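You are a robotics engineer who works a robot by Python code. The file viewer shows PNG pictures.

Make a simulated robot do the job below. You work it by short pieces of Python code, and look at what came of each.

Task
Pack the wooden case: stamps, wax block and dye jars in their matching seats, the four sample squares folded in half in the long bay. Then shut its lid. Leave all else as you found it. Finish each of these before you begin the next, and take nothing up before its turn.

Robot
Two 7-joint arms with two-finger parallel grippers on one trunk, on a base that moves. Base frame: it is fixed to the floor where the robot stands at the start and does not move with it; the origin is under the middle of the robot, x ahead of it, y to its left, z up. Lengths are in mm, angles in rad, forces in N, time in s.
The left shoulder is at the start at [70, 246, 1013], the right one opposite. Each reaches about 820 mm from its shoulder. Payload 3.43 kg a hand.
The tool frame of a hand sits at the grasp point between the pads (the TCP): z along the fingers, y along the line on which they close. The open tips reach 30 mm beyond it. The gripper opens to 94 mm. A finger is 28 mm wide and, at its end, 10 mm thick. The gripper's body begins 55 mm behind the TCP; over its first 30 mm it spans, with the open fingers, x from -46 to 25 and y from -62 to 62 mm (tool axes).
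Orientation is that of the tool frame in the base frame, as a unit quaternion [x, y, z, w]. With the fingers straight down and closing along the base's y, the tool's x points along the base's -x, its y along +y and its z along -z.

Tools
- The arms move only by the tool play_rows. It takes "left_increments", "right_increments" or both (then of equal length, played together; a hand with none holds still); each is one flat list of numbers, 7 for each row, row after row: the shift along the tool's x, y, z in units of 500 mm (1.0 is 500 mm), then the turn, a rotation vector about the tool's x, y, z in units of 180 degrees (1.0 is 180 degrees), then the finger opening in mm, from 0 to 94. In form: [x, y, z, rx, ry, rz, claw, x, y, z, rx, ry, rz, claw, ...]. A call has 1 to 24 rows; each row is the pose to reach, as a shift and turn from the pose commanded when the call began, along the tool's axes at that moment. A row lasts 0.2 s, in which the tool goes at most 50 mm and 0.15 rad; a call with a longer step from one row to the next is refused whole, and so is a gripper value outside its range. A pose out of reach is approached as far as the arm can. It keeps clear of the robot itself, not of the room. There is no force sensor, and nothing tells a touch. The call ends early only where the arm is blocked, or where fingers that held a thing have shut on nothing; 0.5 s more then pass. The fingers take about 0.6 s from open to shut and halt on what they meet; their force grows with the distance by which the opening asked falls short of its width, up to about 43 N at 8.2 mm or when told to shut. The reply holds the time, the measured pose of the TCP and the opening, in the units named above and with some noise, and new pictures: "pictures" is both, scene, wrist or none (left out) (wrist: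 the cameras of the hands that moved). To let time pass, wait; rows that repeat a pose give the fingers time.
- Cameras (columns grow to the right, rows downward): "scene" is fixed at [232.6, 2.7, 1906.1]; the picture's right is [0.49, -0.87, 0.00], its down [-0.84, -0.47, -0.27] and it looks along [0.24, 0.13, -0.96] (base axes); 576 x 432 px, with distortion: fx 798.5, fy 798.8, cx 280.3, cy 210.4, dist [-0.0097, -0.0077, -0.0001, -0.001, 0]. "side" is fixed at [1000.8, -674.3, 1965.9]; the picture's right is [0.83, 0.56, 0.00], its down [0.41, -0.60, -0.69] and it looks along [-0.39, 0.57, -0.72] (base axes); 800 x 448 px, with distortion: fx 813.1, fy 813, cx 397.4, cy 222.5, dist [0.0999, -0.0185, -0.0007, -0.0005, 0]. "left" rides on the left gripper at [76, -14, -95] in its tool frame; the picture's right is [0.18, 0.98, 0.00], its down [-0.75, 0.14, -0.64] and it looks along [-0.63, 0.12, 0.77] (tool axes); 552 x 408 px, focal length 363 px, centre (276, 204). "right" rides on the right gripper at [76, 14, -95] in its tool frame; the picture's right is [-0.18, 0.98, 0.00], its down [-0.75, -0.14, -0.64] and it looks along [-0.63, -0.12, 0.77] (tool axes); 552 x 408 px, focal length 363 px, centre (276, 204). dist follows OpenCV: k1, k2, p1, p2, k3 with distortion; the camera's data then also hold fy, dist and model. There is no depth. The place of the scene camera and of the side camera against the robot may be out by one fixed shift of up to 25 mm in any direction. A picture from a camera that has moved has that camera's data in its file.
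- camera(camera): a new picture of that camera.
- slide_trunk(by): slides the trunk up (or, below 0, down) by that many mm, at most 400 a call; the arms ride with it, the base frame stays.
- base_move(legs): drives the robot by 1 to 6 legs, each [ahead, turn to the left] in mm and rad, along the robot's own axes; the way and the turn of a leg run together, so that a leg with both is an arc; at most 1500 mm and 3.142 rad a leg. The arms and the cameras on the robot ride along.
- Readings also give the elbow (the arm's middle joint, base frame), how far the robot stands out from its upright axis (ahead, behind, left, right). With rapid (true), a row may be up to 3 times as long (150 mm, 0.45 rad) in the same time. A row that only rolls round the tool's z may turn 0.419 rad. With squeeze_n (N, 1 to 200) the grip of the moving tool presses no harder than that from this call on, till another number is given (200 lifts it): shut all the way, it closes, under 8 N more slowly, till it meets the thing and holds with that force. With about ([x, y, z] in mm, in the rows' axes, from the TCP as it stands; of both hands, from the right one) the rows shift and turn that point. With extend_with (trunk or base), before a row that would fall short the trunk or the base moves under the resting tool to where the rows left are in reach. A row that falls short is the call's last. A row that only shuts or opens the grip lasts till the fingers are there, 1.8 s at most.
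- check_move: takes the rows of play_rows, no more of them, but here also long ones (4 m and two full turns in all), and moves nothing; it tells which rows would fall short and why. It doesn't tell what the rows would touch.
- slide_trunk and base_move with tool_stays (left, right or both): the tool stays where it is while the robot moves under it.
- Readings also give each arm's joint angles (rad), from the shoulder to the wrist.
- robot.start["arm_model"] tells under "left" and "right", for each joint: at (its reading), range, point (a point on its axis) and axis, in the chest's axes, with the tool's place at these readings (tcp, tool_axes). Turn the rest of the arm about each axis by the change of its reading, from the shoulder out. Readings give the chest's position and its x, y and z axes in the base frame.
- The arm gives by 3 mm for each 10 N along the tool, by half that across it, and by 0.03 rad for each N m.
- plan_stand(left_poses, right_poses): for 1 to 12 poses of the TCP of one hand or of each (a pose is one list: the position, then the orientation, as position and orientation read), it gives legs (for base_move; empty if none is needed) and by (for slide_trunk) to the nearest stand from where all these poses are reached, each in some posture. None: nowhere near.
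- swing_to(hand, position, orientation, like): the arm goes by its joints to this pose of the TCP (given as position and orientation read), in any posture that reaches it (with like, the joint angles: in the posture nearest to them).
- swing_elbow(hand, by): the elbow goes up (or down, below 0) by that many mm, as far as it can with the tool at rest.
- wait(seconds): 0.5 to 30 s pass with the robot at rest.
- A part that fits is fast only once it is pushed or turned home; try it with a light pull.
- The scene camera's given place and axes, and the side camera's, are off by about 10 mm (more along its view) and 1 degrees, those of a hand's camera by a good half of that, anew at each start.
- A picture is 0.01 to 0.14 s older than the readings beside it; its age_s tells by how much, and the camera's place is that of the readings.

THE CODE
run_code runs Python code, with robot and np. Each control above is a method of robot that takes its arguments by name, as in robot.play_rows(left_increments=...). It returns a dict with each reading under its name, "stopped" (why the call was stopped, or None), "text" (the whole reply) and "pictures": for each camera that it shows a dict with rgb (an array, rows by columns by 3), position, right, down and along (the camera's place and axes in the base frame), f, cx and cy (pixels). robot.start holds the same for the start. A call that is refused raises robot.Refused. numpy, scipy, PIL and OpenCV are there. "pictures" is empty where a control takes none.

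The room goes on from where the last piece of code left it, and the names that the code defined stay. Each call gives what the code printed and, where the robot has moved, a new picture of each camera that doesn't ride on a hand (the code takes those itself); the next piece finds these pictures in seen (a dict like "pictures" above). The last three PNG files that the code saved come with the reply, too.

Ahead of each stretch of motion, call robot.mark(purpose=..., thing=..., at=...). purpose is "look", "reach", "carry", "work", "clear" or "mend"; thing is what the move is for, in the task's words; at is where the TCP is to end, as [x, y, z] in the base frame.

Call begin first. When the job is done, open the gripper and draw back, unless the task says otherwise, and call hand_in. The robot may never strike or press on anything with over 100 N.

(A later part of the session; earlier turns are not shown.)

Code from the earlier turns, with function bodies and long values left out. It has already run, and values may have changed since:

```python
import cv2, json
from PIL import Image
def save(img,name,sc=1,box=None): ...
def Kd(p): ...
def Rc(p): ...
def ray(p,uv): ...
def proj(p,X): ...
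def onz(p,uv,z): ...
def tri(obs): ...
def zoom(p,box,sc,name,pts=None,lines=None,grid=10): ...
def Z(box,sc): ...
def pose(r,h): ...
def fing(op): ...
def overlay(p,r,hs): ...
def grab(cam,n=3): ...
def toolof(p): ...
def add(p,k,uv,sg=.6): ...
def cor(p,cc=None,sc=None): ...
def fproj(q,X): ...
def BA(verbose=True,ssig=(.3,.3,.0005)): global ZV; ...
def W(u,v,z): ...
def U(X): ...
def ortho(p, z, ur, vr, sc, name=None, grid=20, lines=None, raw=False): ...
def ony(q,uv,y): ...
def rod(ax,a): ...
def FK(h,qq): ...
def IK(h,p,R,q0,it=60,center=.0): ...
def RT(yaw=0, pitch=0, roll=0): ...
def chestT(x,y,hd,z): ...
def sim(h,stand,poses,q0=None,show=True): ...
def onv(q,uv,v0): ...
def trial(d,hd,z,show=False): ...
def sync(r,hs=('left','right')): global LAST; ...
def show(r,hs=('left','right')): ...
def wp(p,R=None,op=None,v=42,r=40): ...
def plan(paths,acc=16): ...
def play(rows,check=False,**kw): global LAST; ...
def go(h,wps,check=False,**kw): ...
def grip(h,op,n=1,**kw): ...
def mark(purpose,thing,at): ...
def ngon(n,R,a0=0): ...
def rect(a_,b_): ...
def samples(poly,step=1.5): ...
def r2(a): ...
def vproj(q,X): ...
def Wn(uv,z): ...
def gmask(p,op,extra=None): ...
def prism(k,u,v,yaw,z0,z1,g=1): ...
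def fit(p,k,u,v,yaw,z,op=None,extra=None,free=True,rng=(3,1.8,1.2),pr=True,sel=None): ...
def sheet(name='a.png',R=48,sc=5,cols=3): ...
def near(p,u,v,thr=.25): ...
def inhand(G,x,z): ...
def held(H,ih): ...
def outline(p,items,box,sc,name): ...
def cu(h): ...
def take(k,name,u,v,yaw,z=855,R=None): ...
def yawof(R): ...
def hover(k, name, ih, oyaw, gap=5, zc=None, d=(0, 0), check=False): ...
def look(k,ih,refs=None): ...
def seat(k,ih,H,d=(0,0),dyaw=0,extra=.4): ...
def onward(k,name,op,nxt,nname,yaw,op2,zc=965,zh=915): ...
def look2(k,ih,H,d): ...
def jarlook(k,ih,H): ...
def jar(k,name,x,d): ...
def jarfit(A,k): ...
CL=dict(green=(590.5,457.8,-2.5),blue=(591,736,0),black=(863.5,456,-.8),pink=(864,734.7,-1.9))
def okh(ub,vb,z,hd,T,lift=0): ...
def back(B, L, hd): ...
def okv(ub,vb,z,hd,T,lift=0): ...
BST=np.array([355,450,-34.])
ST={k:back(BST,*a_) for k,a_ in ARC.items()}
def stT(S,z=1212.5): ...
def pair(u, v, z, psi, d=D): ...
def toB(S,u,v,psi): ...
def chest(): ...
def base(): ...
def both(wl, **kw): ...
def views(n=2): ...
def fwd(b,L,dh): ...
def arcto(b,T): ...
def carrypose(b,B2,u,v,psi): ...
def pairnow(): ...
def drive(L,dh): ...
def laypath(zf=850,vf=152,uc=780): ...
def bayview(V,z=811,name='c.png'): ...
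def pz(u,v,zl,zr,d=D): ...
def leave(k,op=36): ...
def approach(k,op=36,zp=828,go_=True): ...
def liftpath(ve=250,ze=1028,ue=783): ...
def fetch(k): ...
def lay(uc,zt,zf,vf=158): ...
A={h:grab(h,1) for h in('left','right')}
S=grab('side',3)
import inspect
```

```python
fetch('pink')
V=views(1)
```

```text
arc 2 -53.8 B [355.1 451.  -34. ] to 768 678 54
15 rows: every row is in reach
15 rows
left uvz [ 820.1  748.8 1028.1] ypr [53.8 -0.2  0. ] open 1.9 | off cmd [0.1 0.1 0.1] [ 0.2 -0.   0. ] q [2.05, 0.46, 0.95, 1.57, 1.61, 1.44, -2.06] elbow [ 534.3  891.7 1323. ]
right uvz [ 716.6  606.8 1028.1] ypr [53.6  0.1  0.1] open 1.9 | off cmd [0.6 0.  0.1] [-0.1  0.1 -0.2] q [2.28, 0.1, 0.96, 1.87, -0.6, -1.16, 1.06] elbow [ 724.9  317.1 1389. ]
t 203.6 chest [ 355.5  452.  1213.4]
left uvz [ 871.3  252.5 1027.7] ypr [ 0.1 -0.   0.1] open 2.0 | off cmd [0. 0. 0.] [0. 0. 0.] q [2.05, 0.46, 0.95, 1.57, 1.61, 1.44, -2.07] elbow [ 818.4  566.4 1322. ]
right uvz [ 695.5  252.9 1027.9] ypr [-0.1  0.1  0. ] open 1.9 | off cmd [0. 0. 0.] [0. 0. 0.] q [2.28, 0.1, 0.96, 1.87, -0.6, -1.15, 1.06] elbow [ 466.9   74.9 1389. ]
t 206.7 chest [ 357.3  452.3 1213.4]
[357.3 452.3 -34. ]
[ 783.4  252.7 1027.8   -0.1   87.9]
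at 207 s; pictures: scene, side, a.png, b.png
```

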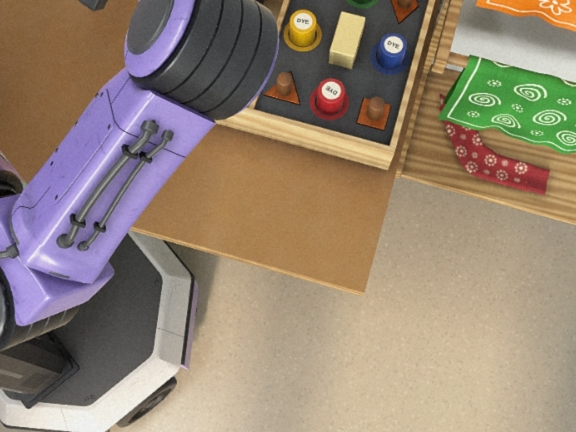

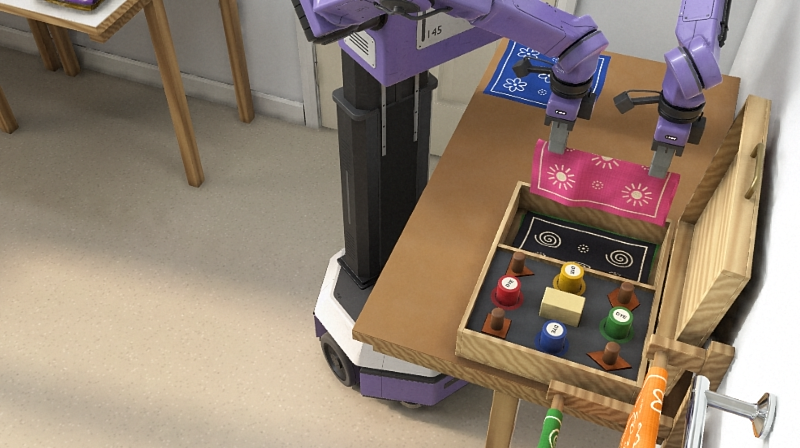

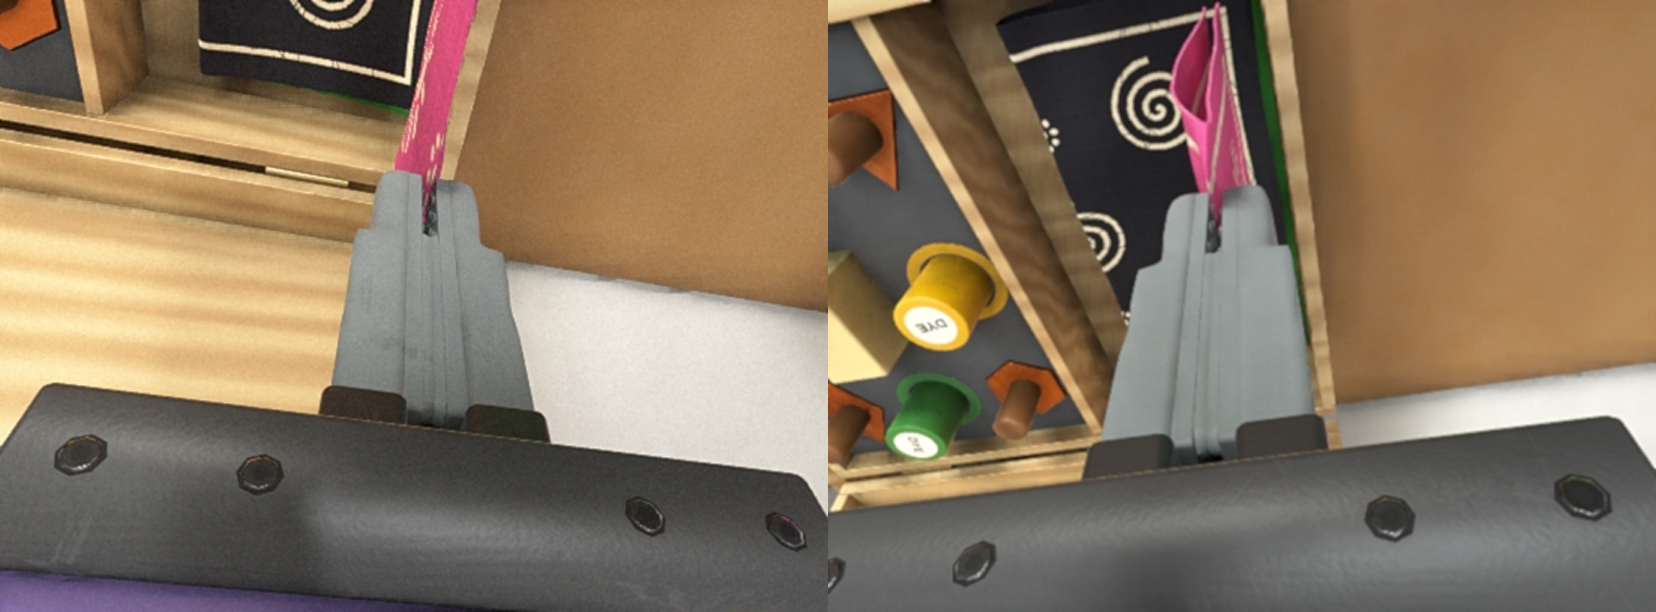

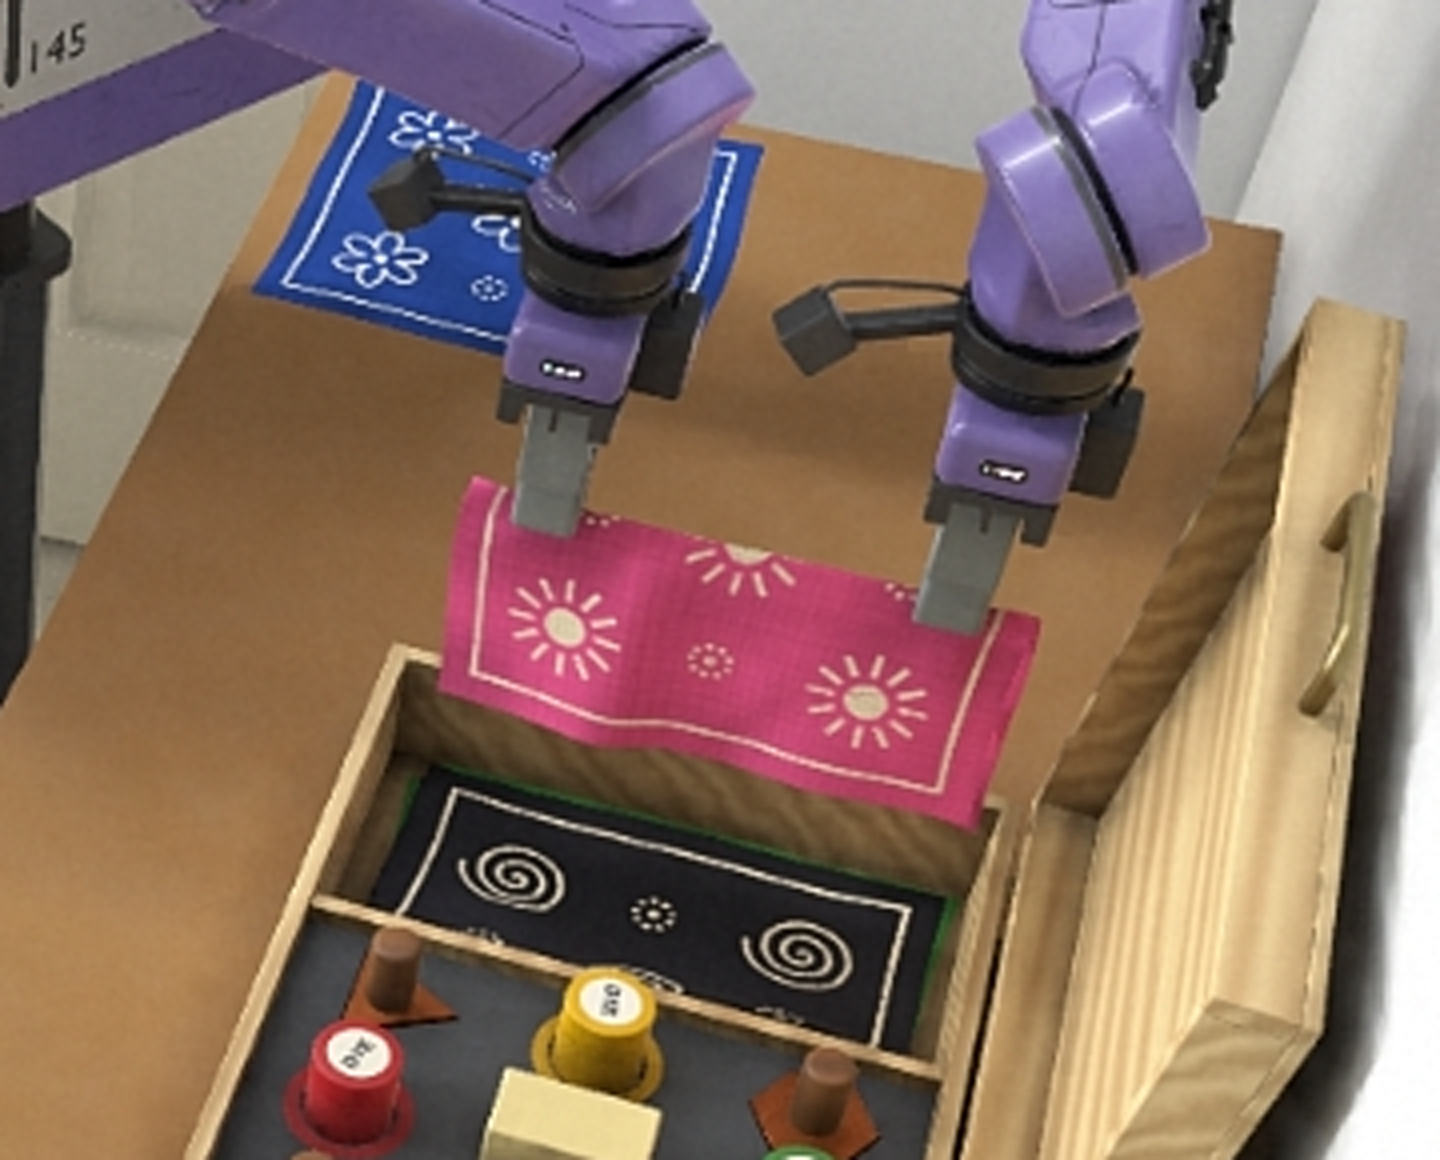

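```python
s=V['side']
def sp(x,y): return (420+x/4-0.375,20+y/4-0.375)
for nm,(x,y) in dict(tl=(472,479),tr=(1040,620),bl=(440,692),bm=(600,744),br=(975,830)).items():
    try: print(nm,np.round(onv(s,*sp(x,y),252.7),1))
    except Exception as e: print(nm,np.round(onv(s,sp(x,y),252.7),1))
wl=lay(784,955,866); r=both(wl,check=True)
```

```text
tl [[ 651.6  252.7 1005.7]]
tr [[ 899.6  252.7 1002.3]]
bl [[653.2 252.7 872.6]]
bm [[731.7 252.7 865.9]]
br [[902.9 252.7 872.5]]
18 rows: every row is in reach
at 209 s; pictures: scene, side
```

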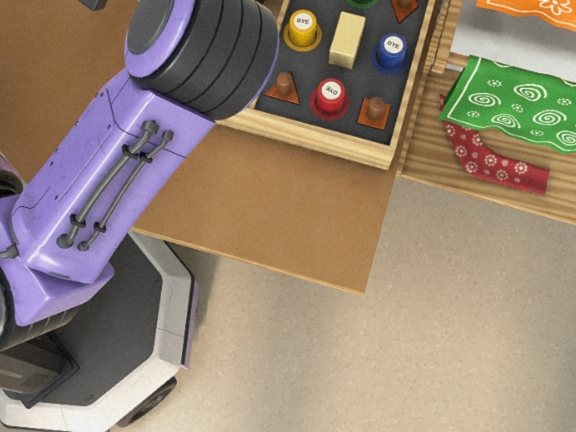

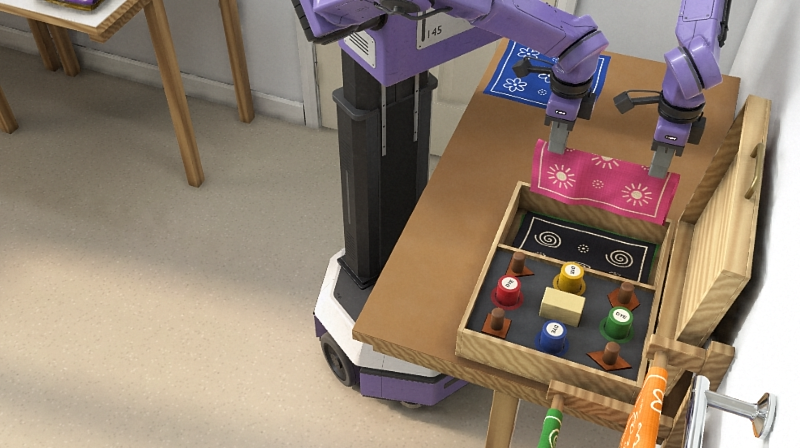

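```python
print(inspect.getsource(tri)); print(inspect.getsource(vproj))
rr=V['right']
def rp(x,y): return ((x-828)/1.5-0.17,y/1.5-0.17)
for nm,a,b in [('hem',rp(1208,4),sp(440,692)),('hem2',rp(1218,3),sp(440,692)),('top',rp(1200,122),sp(472,479))]:
    t=tri([rr,s],[a,b]); print(nm,t)
zoom(V['right'],(200,0,320,150),6,'a.png',grid=0)
zoom(V['side'],(520,130,690,235),8,'b.png',grid=0)
```

```text
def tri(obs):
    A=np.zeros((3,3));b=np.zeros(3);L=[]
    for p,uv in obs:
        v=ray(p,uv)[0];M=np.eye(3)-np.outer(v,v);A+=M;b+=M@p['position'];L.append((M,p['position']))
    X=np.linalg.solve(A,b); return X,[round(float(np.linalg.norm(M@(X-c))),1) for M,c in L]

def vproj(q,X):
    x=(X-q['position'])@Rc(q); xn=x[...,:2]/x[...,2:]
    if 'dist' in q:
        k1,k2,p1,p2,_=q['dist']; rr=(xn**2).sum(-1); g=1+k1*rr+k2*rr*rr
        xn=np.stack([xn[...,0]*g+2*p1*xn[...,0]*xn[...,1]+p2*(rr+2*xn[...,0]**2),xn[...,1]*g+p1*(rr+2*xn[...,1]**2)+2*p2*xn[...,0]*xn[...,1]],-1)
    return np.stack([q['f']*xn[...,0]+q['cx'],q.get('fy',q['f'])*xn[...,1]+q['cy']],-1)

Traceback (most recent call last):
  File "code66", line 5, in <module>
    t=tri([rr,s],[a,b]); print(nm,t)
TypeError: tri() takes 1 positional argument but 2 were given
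at 209 s; pictures: none, as the robot has not moved
```

```python
for nm,a,b in [('hem',rp(1208,4),sp(440,692)),('hem2',rp(1218,3),sp(440,692)),('top',rp(1200,122),sp(472,479))]:
    t=tri([(rr,a),(s,b)]); print(nm,np.round(U(t[0]),1),t[1])
print('tips in side', vproj(s,W(695.5,252.9,998)), sp(548,530), vproj(s,W(871.3,252.5,998)), sp(950,628))
zoom(V['right'],(200,0,320,150),6,'a.png',grid=0)
zoom(V['side'],(520,130,690,235),8,'b.png',grid=0)
```

```text
hem [658.7 243.5 883.2] [4.2, 4.2]
hem2 [658.9 247.  880.2] [4.9, 4.9]
top [ 656.3  248.2 1011.9] [4.3, 4.3]
tips in side [561.1 148.3] (556.625, 152.125) [661.9 172.5] (657.125, 176.625)
at 209 s; pictures: a.png, b.png
```

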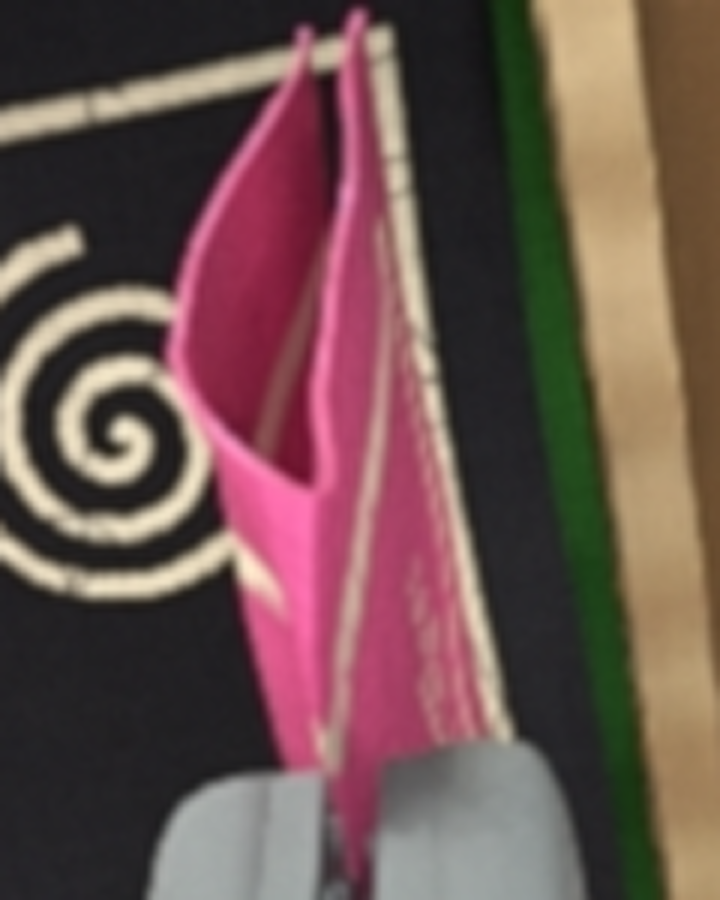

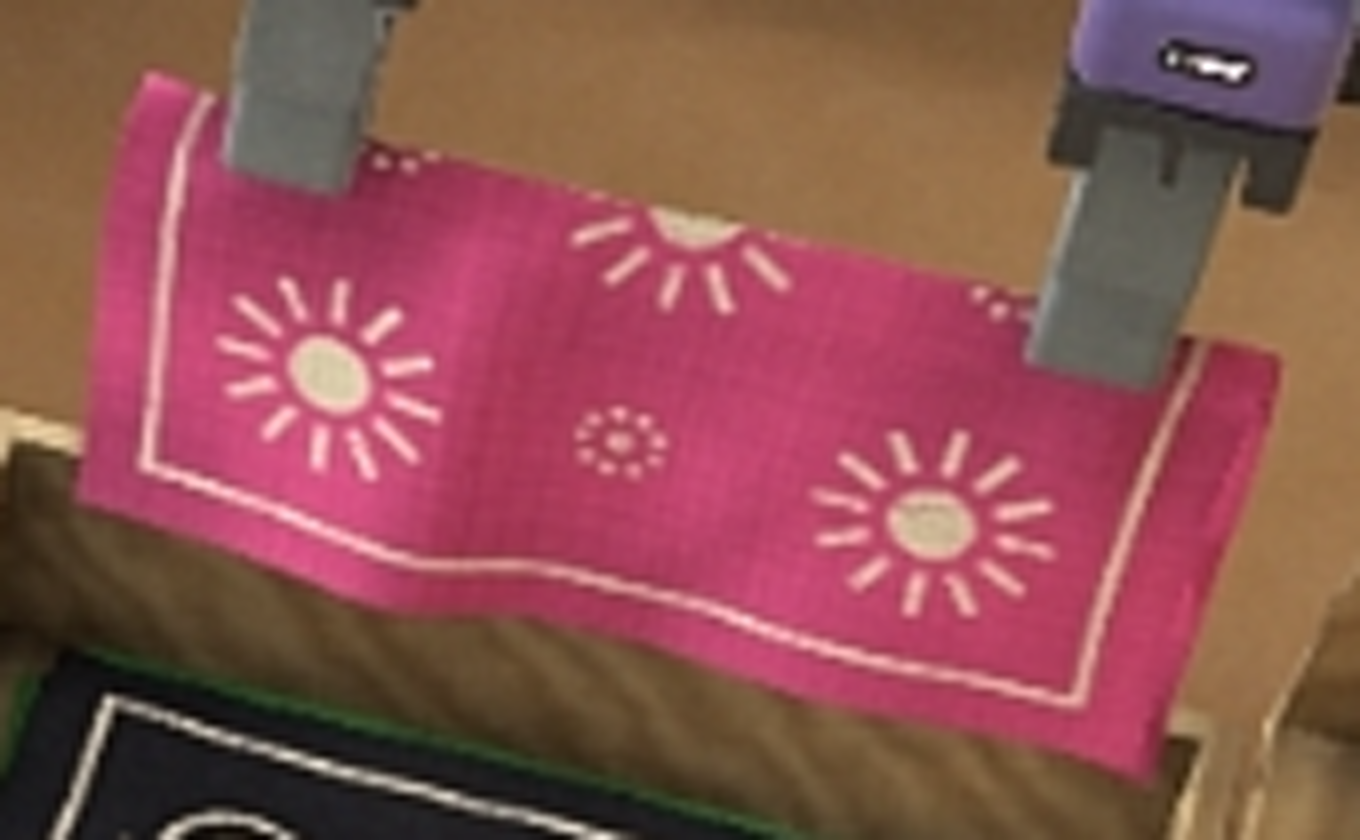

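```python
wl=lay(784,956,866); r=both(wl,check=True)
mark('carry','pink sample square',W(784,158,866))
both(wl)
V=views(1); bayview(V,818)
```

```text
18 rows: every row is in reach
18 rows
left uvz [872.1 157.5 866.2] ypr [0.1 0.1 0.2] open 2.0 | off cmd [ 0.1 -0.5  0.2] [0.2 0.1 0.1] q [1.58, 0.06, 0.96, 0.96, 1.6, 1.29, -2.11] elbow [ 790.4  449.7 1200. ]
right uvz [696.2 157.3 866. ] ypr [-0.1 -0.   0.1] open 1.9 | off cmd [ 0.2 -0.7  0. ] [ 0.1  0.  -0.1] q [1.96, 0.12, 0.66, 1.73, -0.95, -0.84, 0.87] elbow [ 497.8   40.1 1301. ]
t 212.7 chest [ 357.   451.1 1213.3]
at 213 s; pictures: scene, side, a.png, b.png, c.png
```

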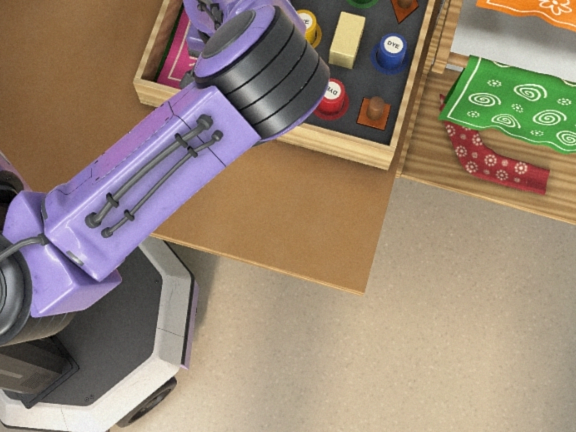

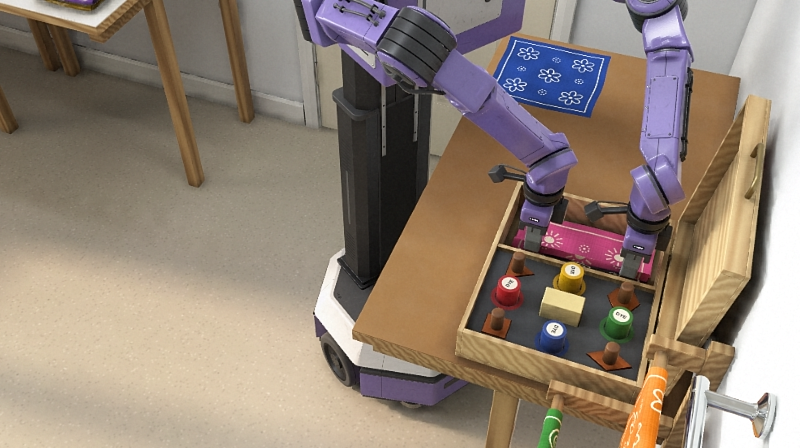

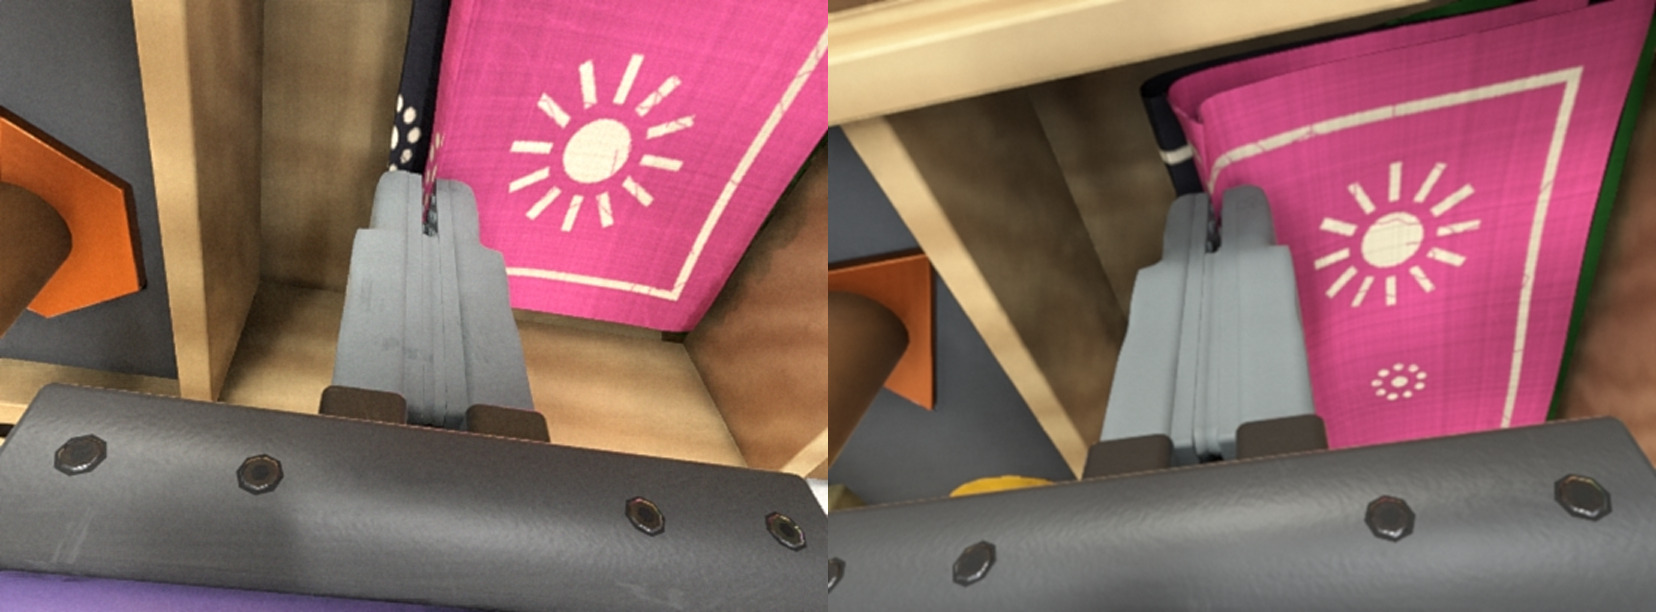

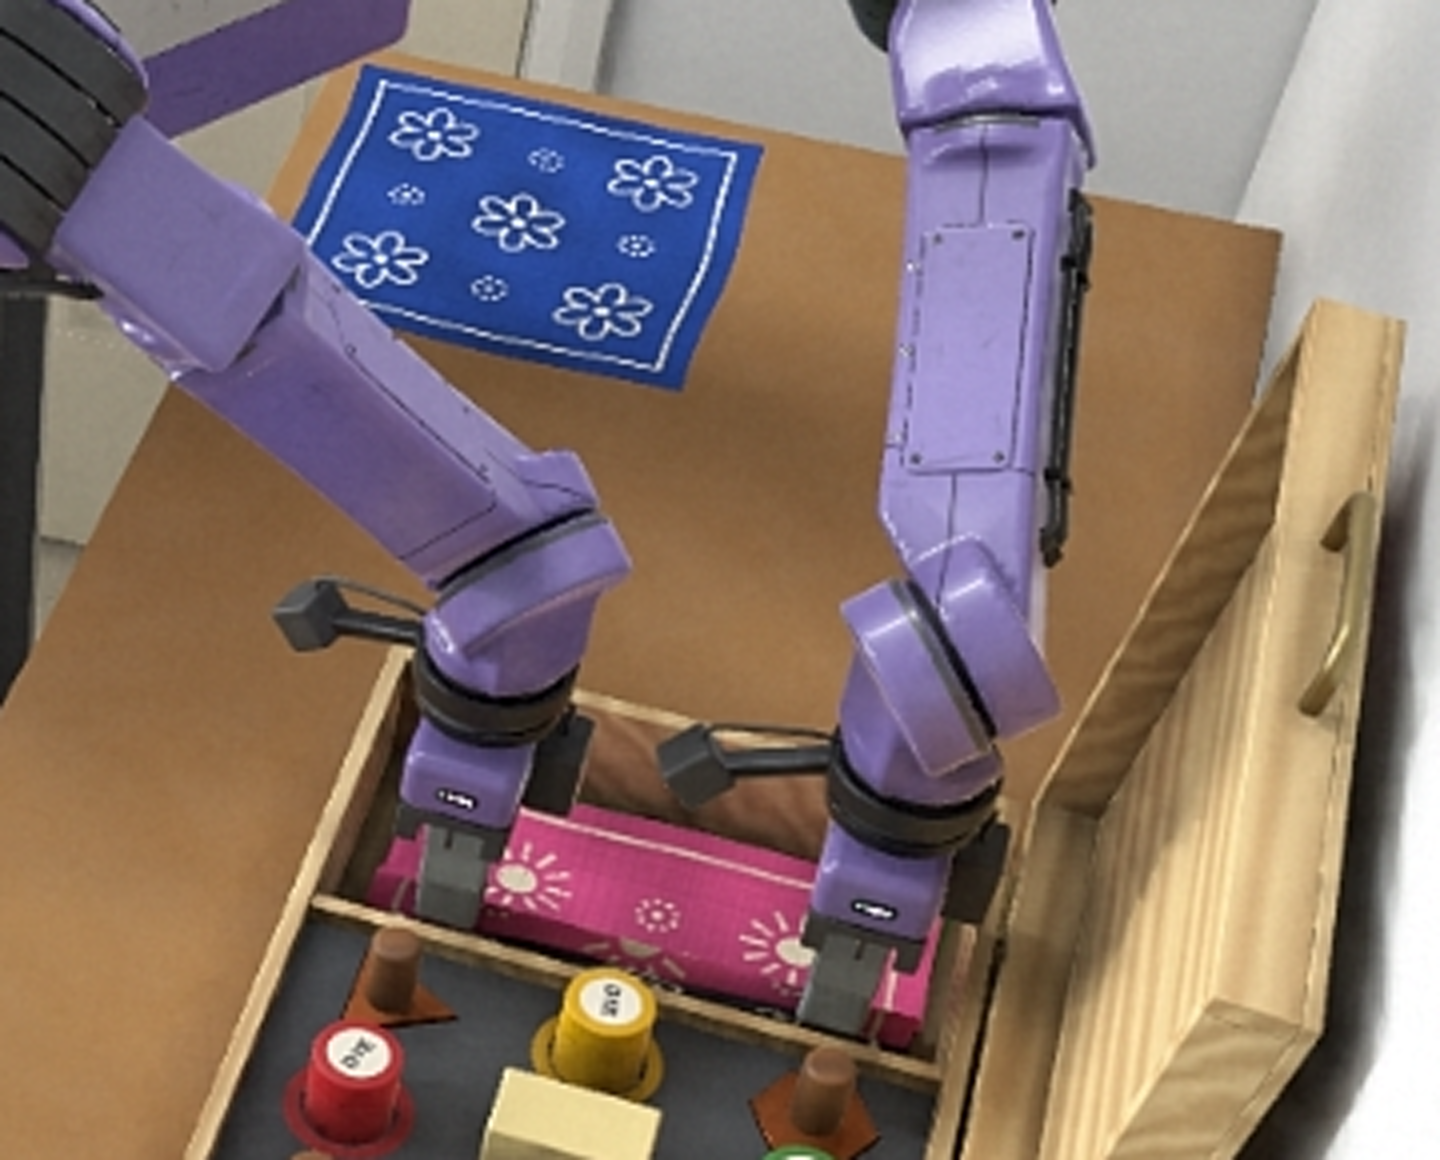

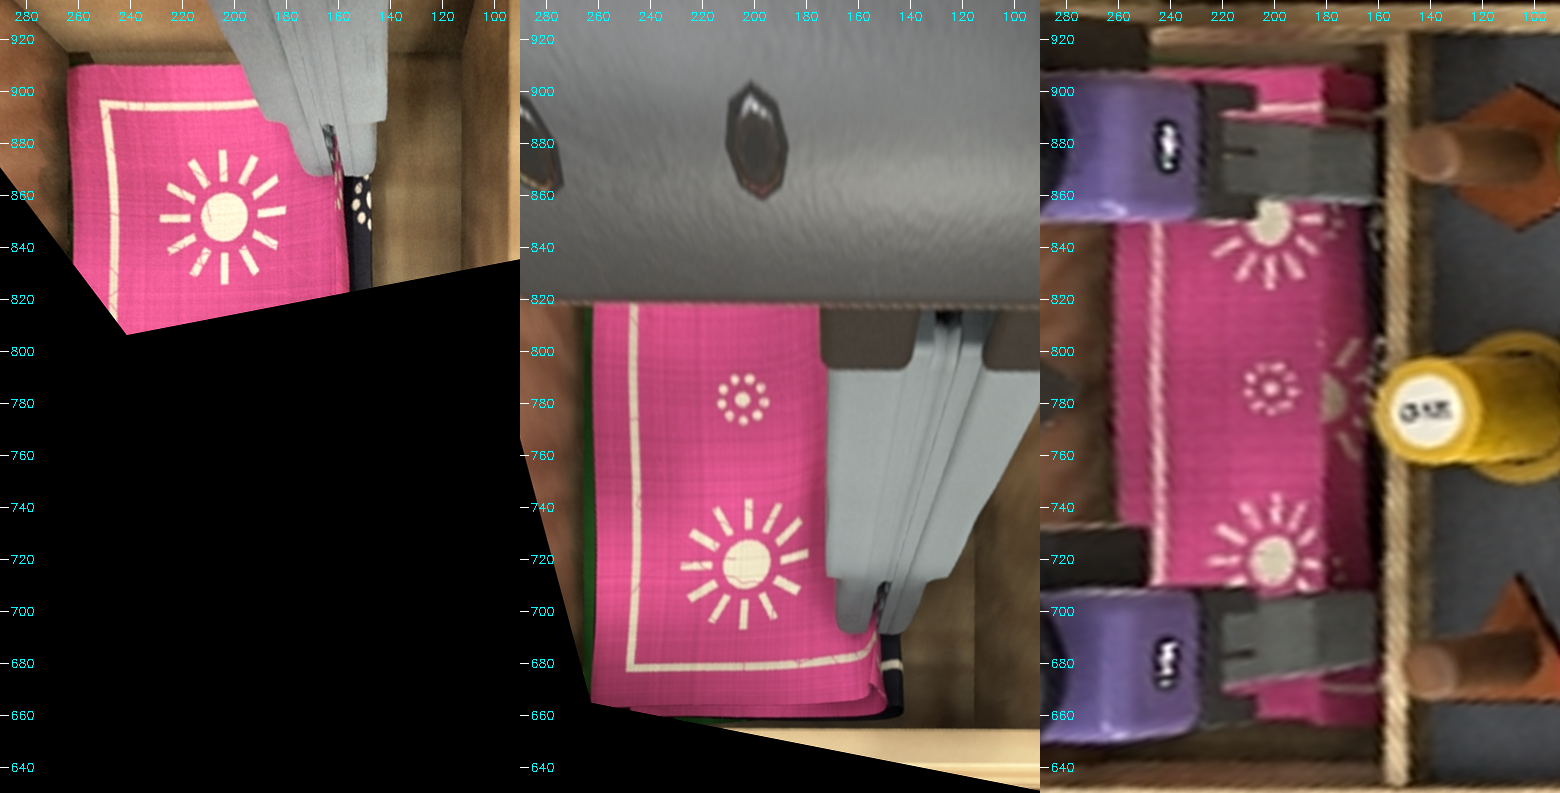

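```python
mark('clear','pink sample square',W(784,158,866))
grip(['left','right'],36)
V=views(1); bayview(V,818)
Image.fromarray(np.hstack([cv2.resize(V[h]['rgb'],None,fx=1.5,fy=1.5,interpolation=cv2.INTER_CUBIC) for h in('left','right')])).save('a.png')
```

```text
1 rows
left uvz [872.1 157.3 866. ] ypr [0.1 0.1 0.2] open 36.0 | off cmd [ 0.1 -0.7  0. ] [0.2 0.1 0.1] q [1.58, 0.06, 0.96, 0.96, 1.6, 1.29, -2.11] elbow [ 790.4  449.7 1200. ]
right uvz [696.3 156.8 865.6] ypr [-0.3  0.1  0.1] open 35.9 | off cmd [ 0.3 -1.2 -0.4] [ 0.1  0.1 -0.3] q [1.95, 0.13, 0.67, 1.73, -0.96, -0.85, 0.88] elbow [ 497.1   37.1 1298. ]
t 213.3 chest [ 357.1  451.3 1212.7]
at 213 s; pictures: scene, side, b.png, c.png, a.png
```

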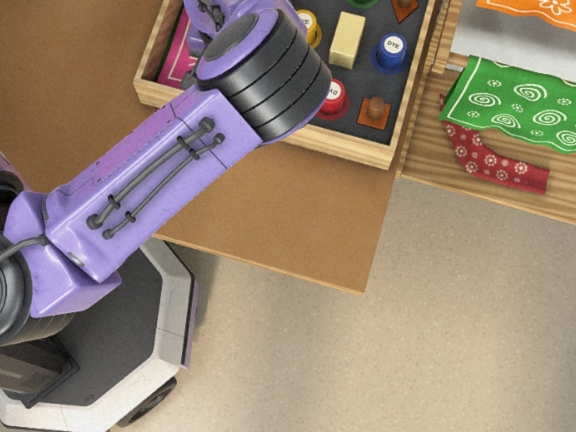

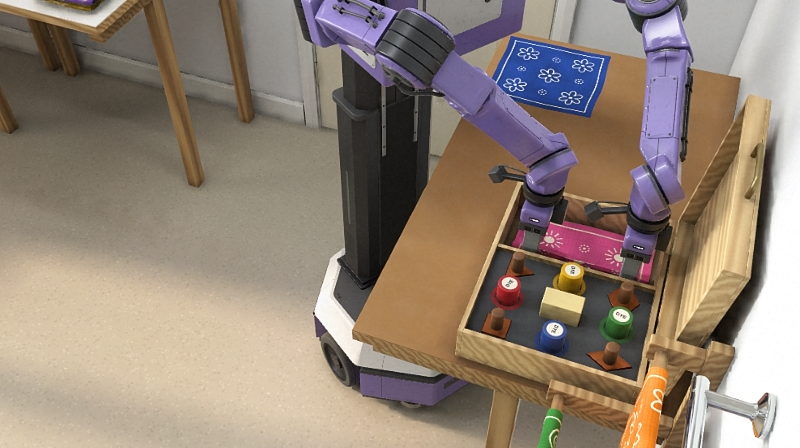

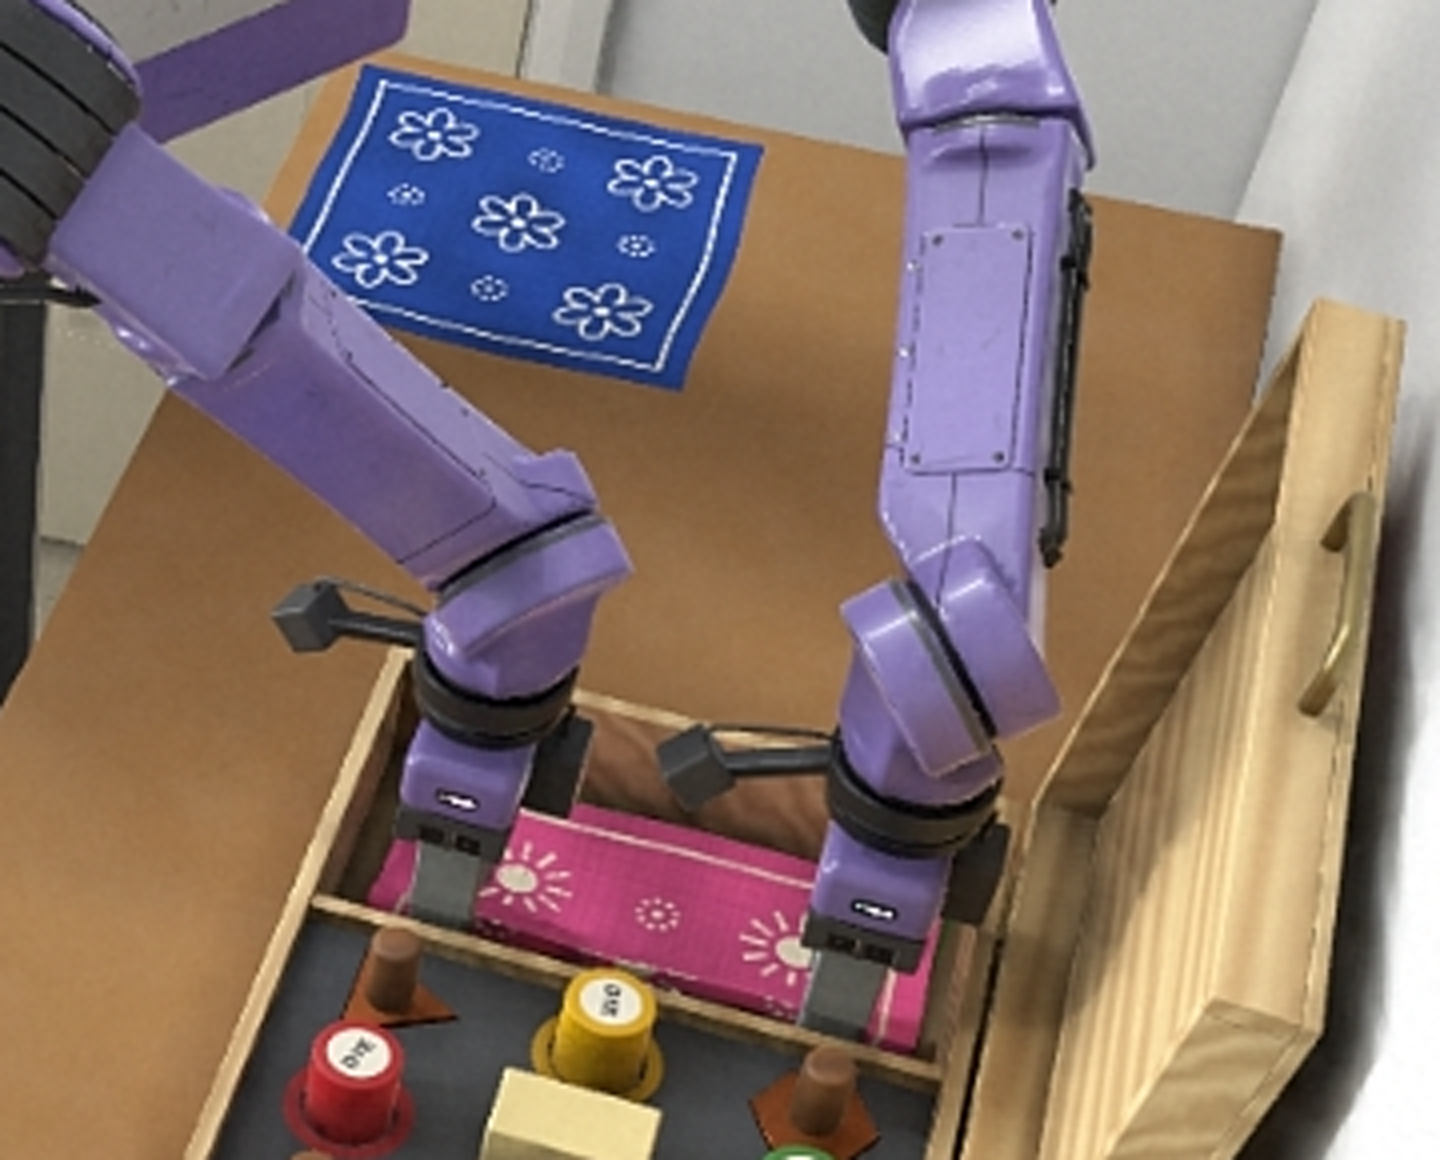

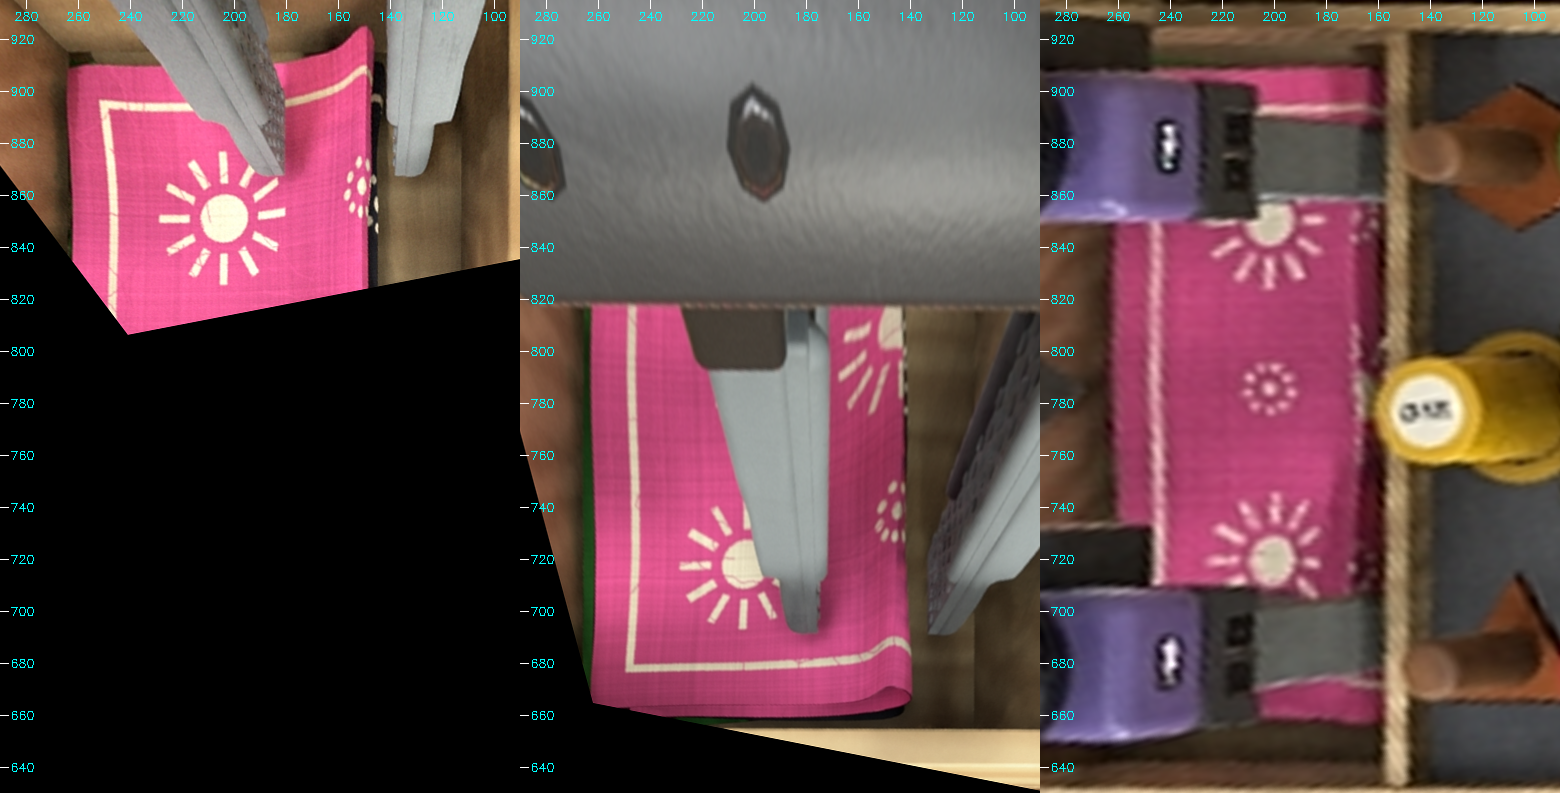

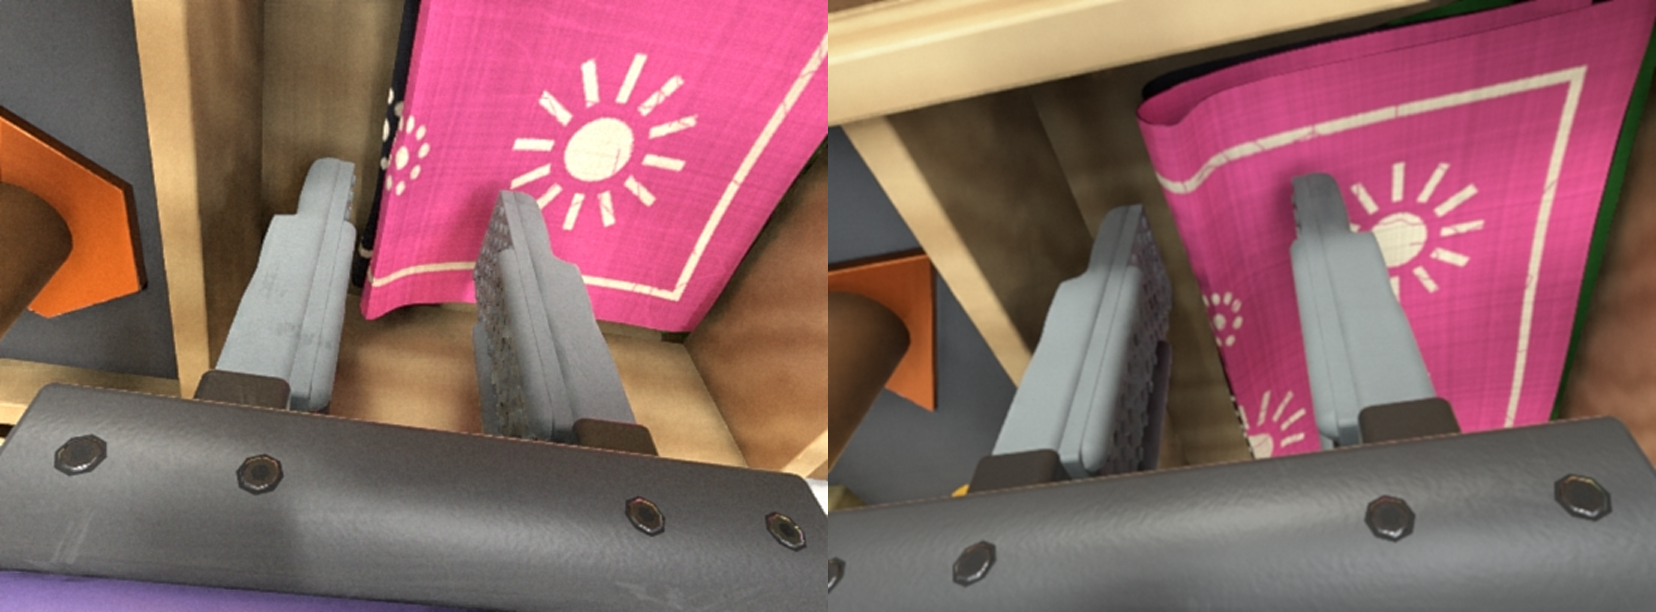

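```python
leave('blue')
V=views(2)
Image.fromarray(np.hstack([ortho(V[h],800,(440,760),(580,900),1.7) for h in V])).save('c.png')
```

```text
9 rows: every row is in reach
9 rows
left uvz [862.5 319.1 965.6] ypr [-0.  0.  0.] open 36.0 | off cmd [-0.5 -0.9  0.6] [-0. -0. -0.] q [2.03, 0.65, 0.85, 1.81, 1.5, 1.28, -1.94] elbow [ 829.3  618.3 1303. ]
right uvz [686.9 319.8 964.9] ypr [-0.1  0.1  0. ] open 35.9 | off cmd [-0.1 -0.2 -0.1] [-0.   0.1 -0.1] q [2.2, -0.14, 0.95, 1.83, -0.7, -0.98, 1.19] elbow [ 510.7  127.4 1366. ]
t 215.5 chest [ 357.1  451.9 1213.2]
left uvz [591.6 831.1 964.8] ypr [59.6  0.   0.2] open 36.0 | off cmd [0. 0. 0.] [0. 0. 0.] q [2.02, 0.64, 0.85, 1.81, 1.5, 1.28, -1.94] elbow [ 316.8  954.2 1303. ]
right uvz [502.1 679.6 964.8] ypr [59.3  0.2 -0. ] open 35.9 | off cmd [0. 0. 0.] [0. 0. 0.] q [2.2, -0.14, 0.95, 1.83, -0.7, -0.98, 1.18] elbow [ 578.5  429.9 1366. ]
t 219.1 chest [ 220.7  462.6 1213.2]
[220.7 462.6  25.5]
at 219 s; pictures: scene, side, a.png, b.png, c.png
```

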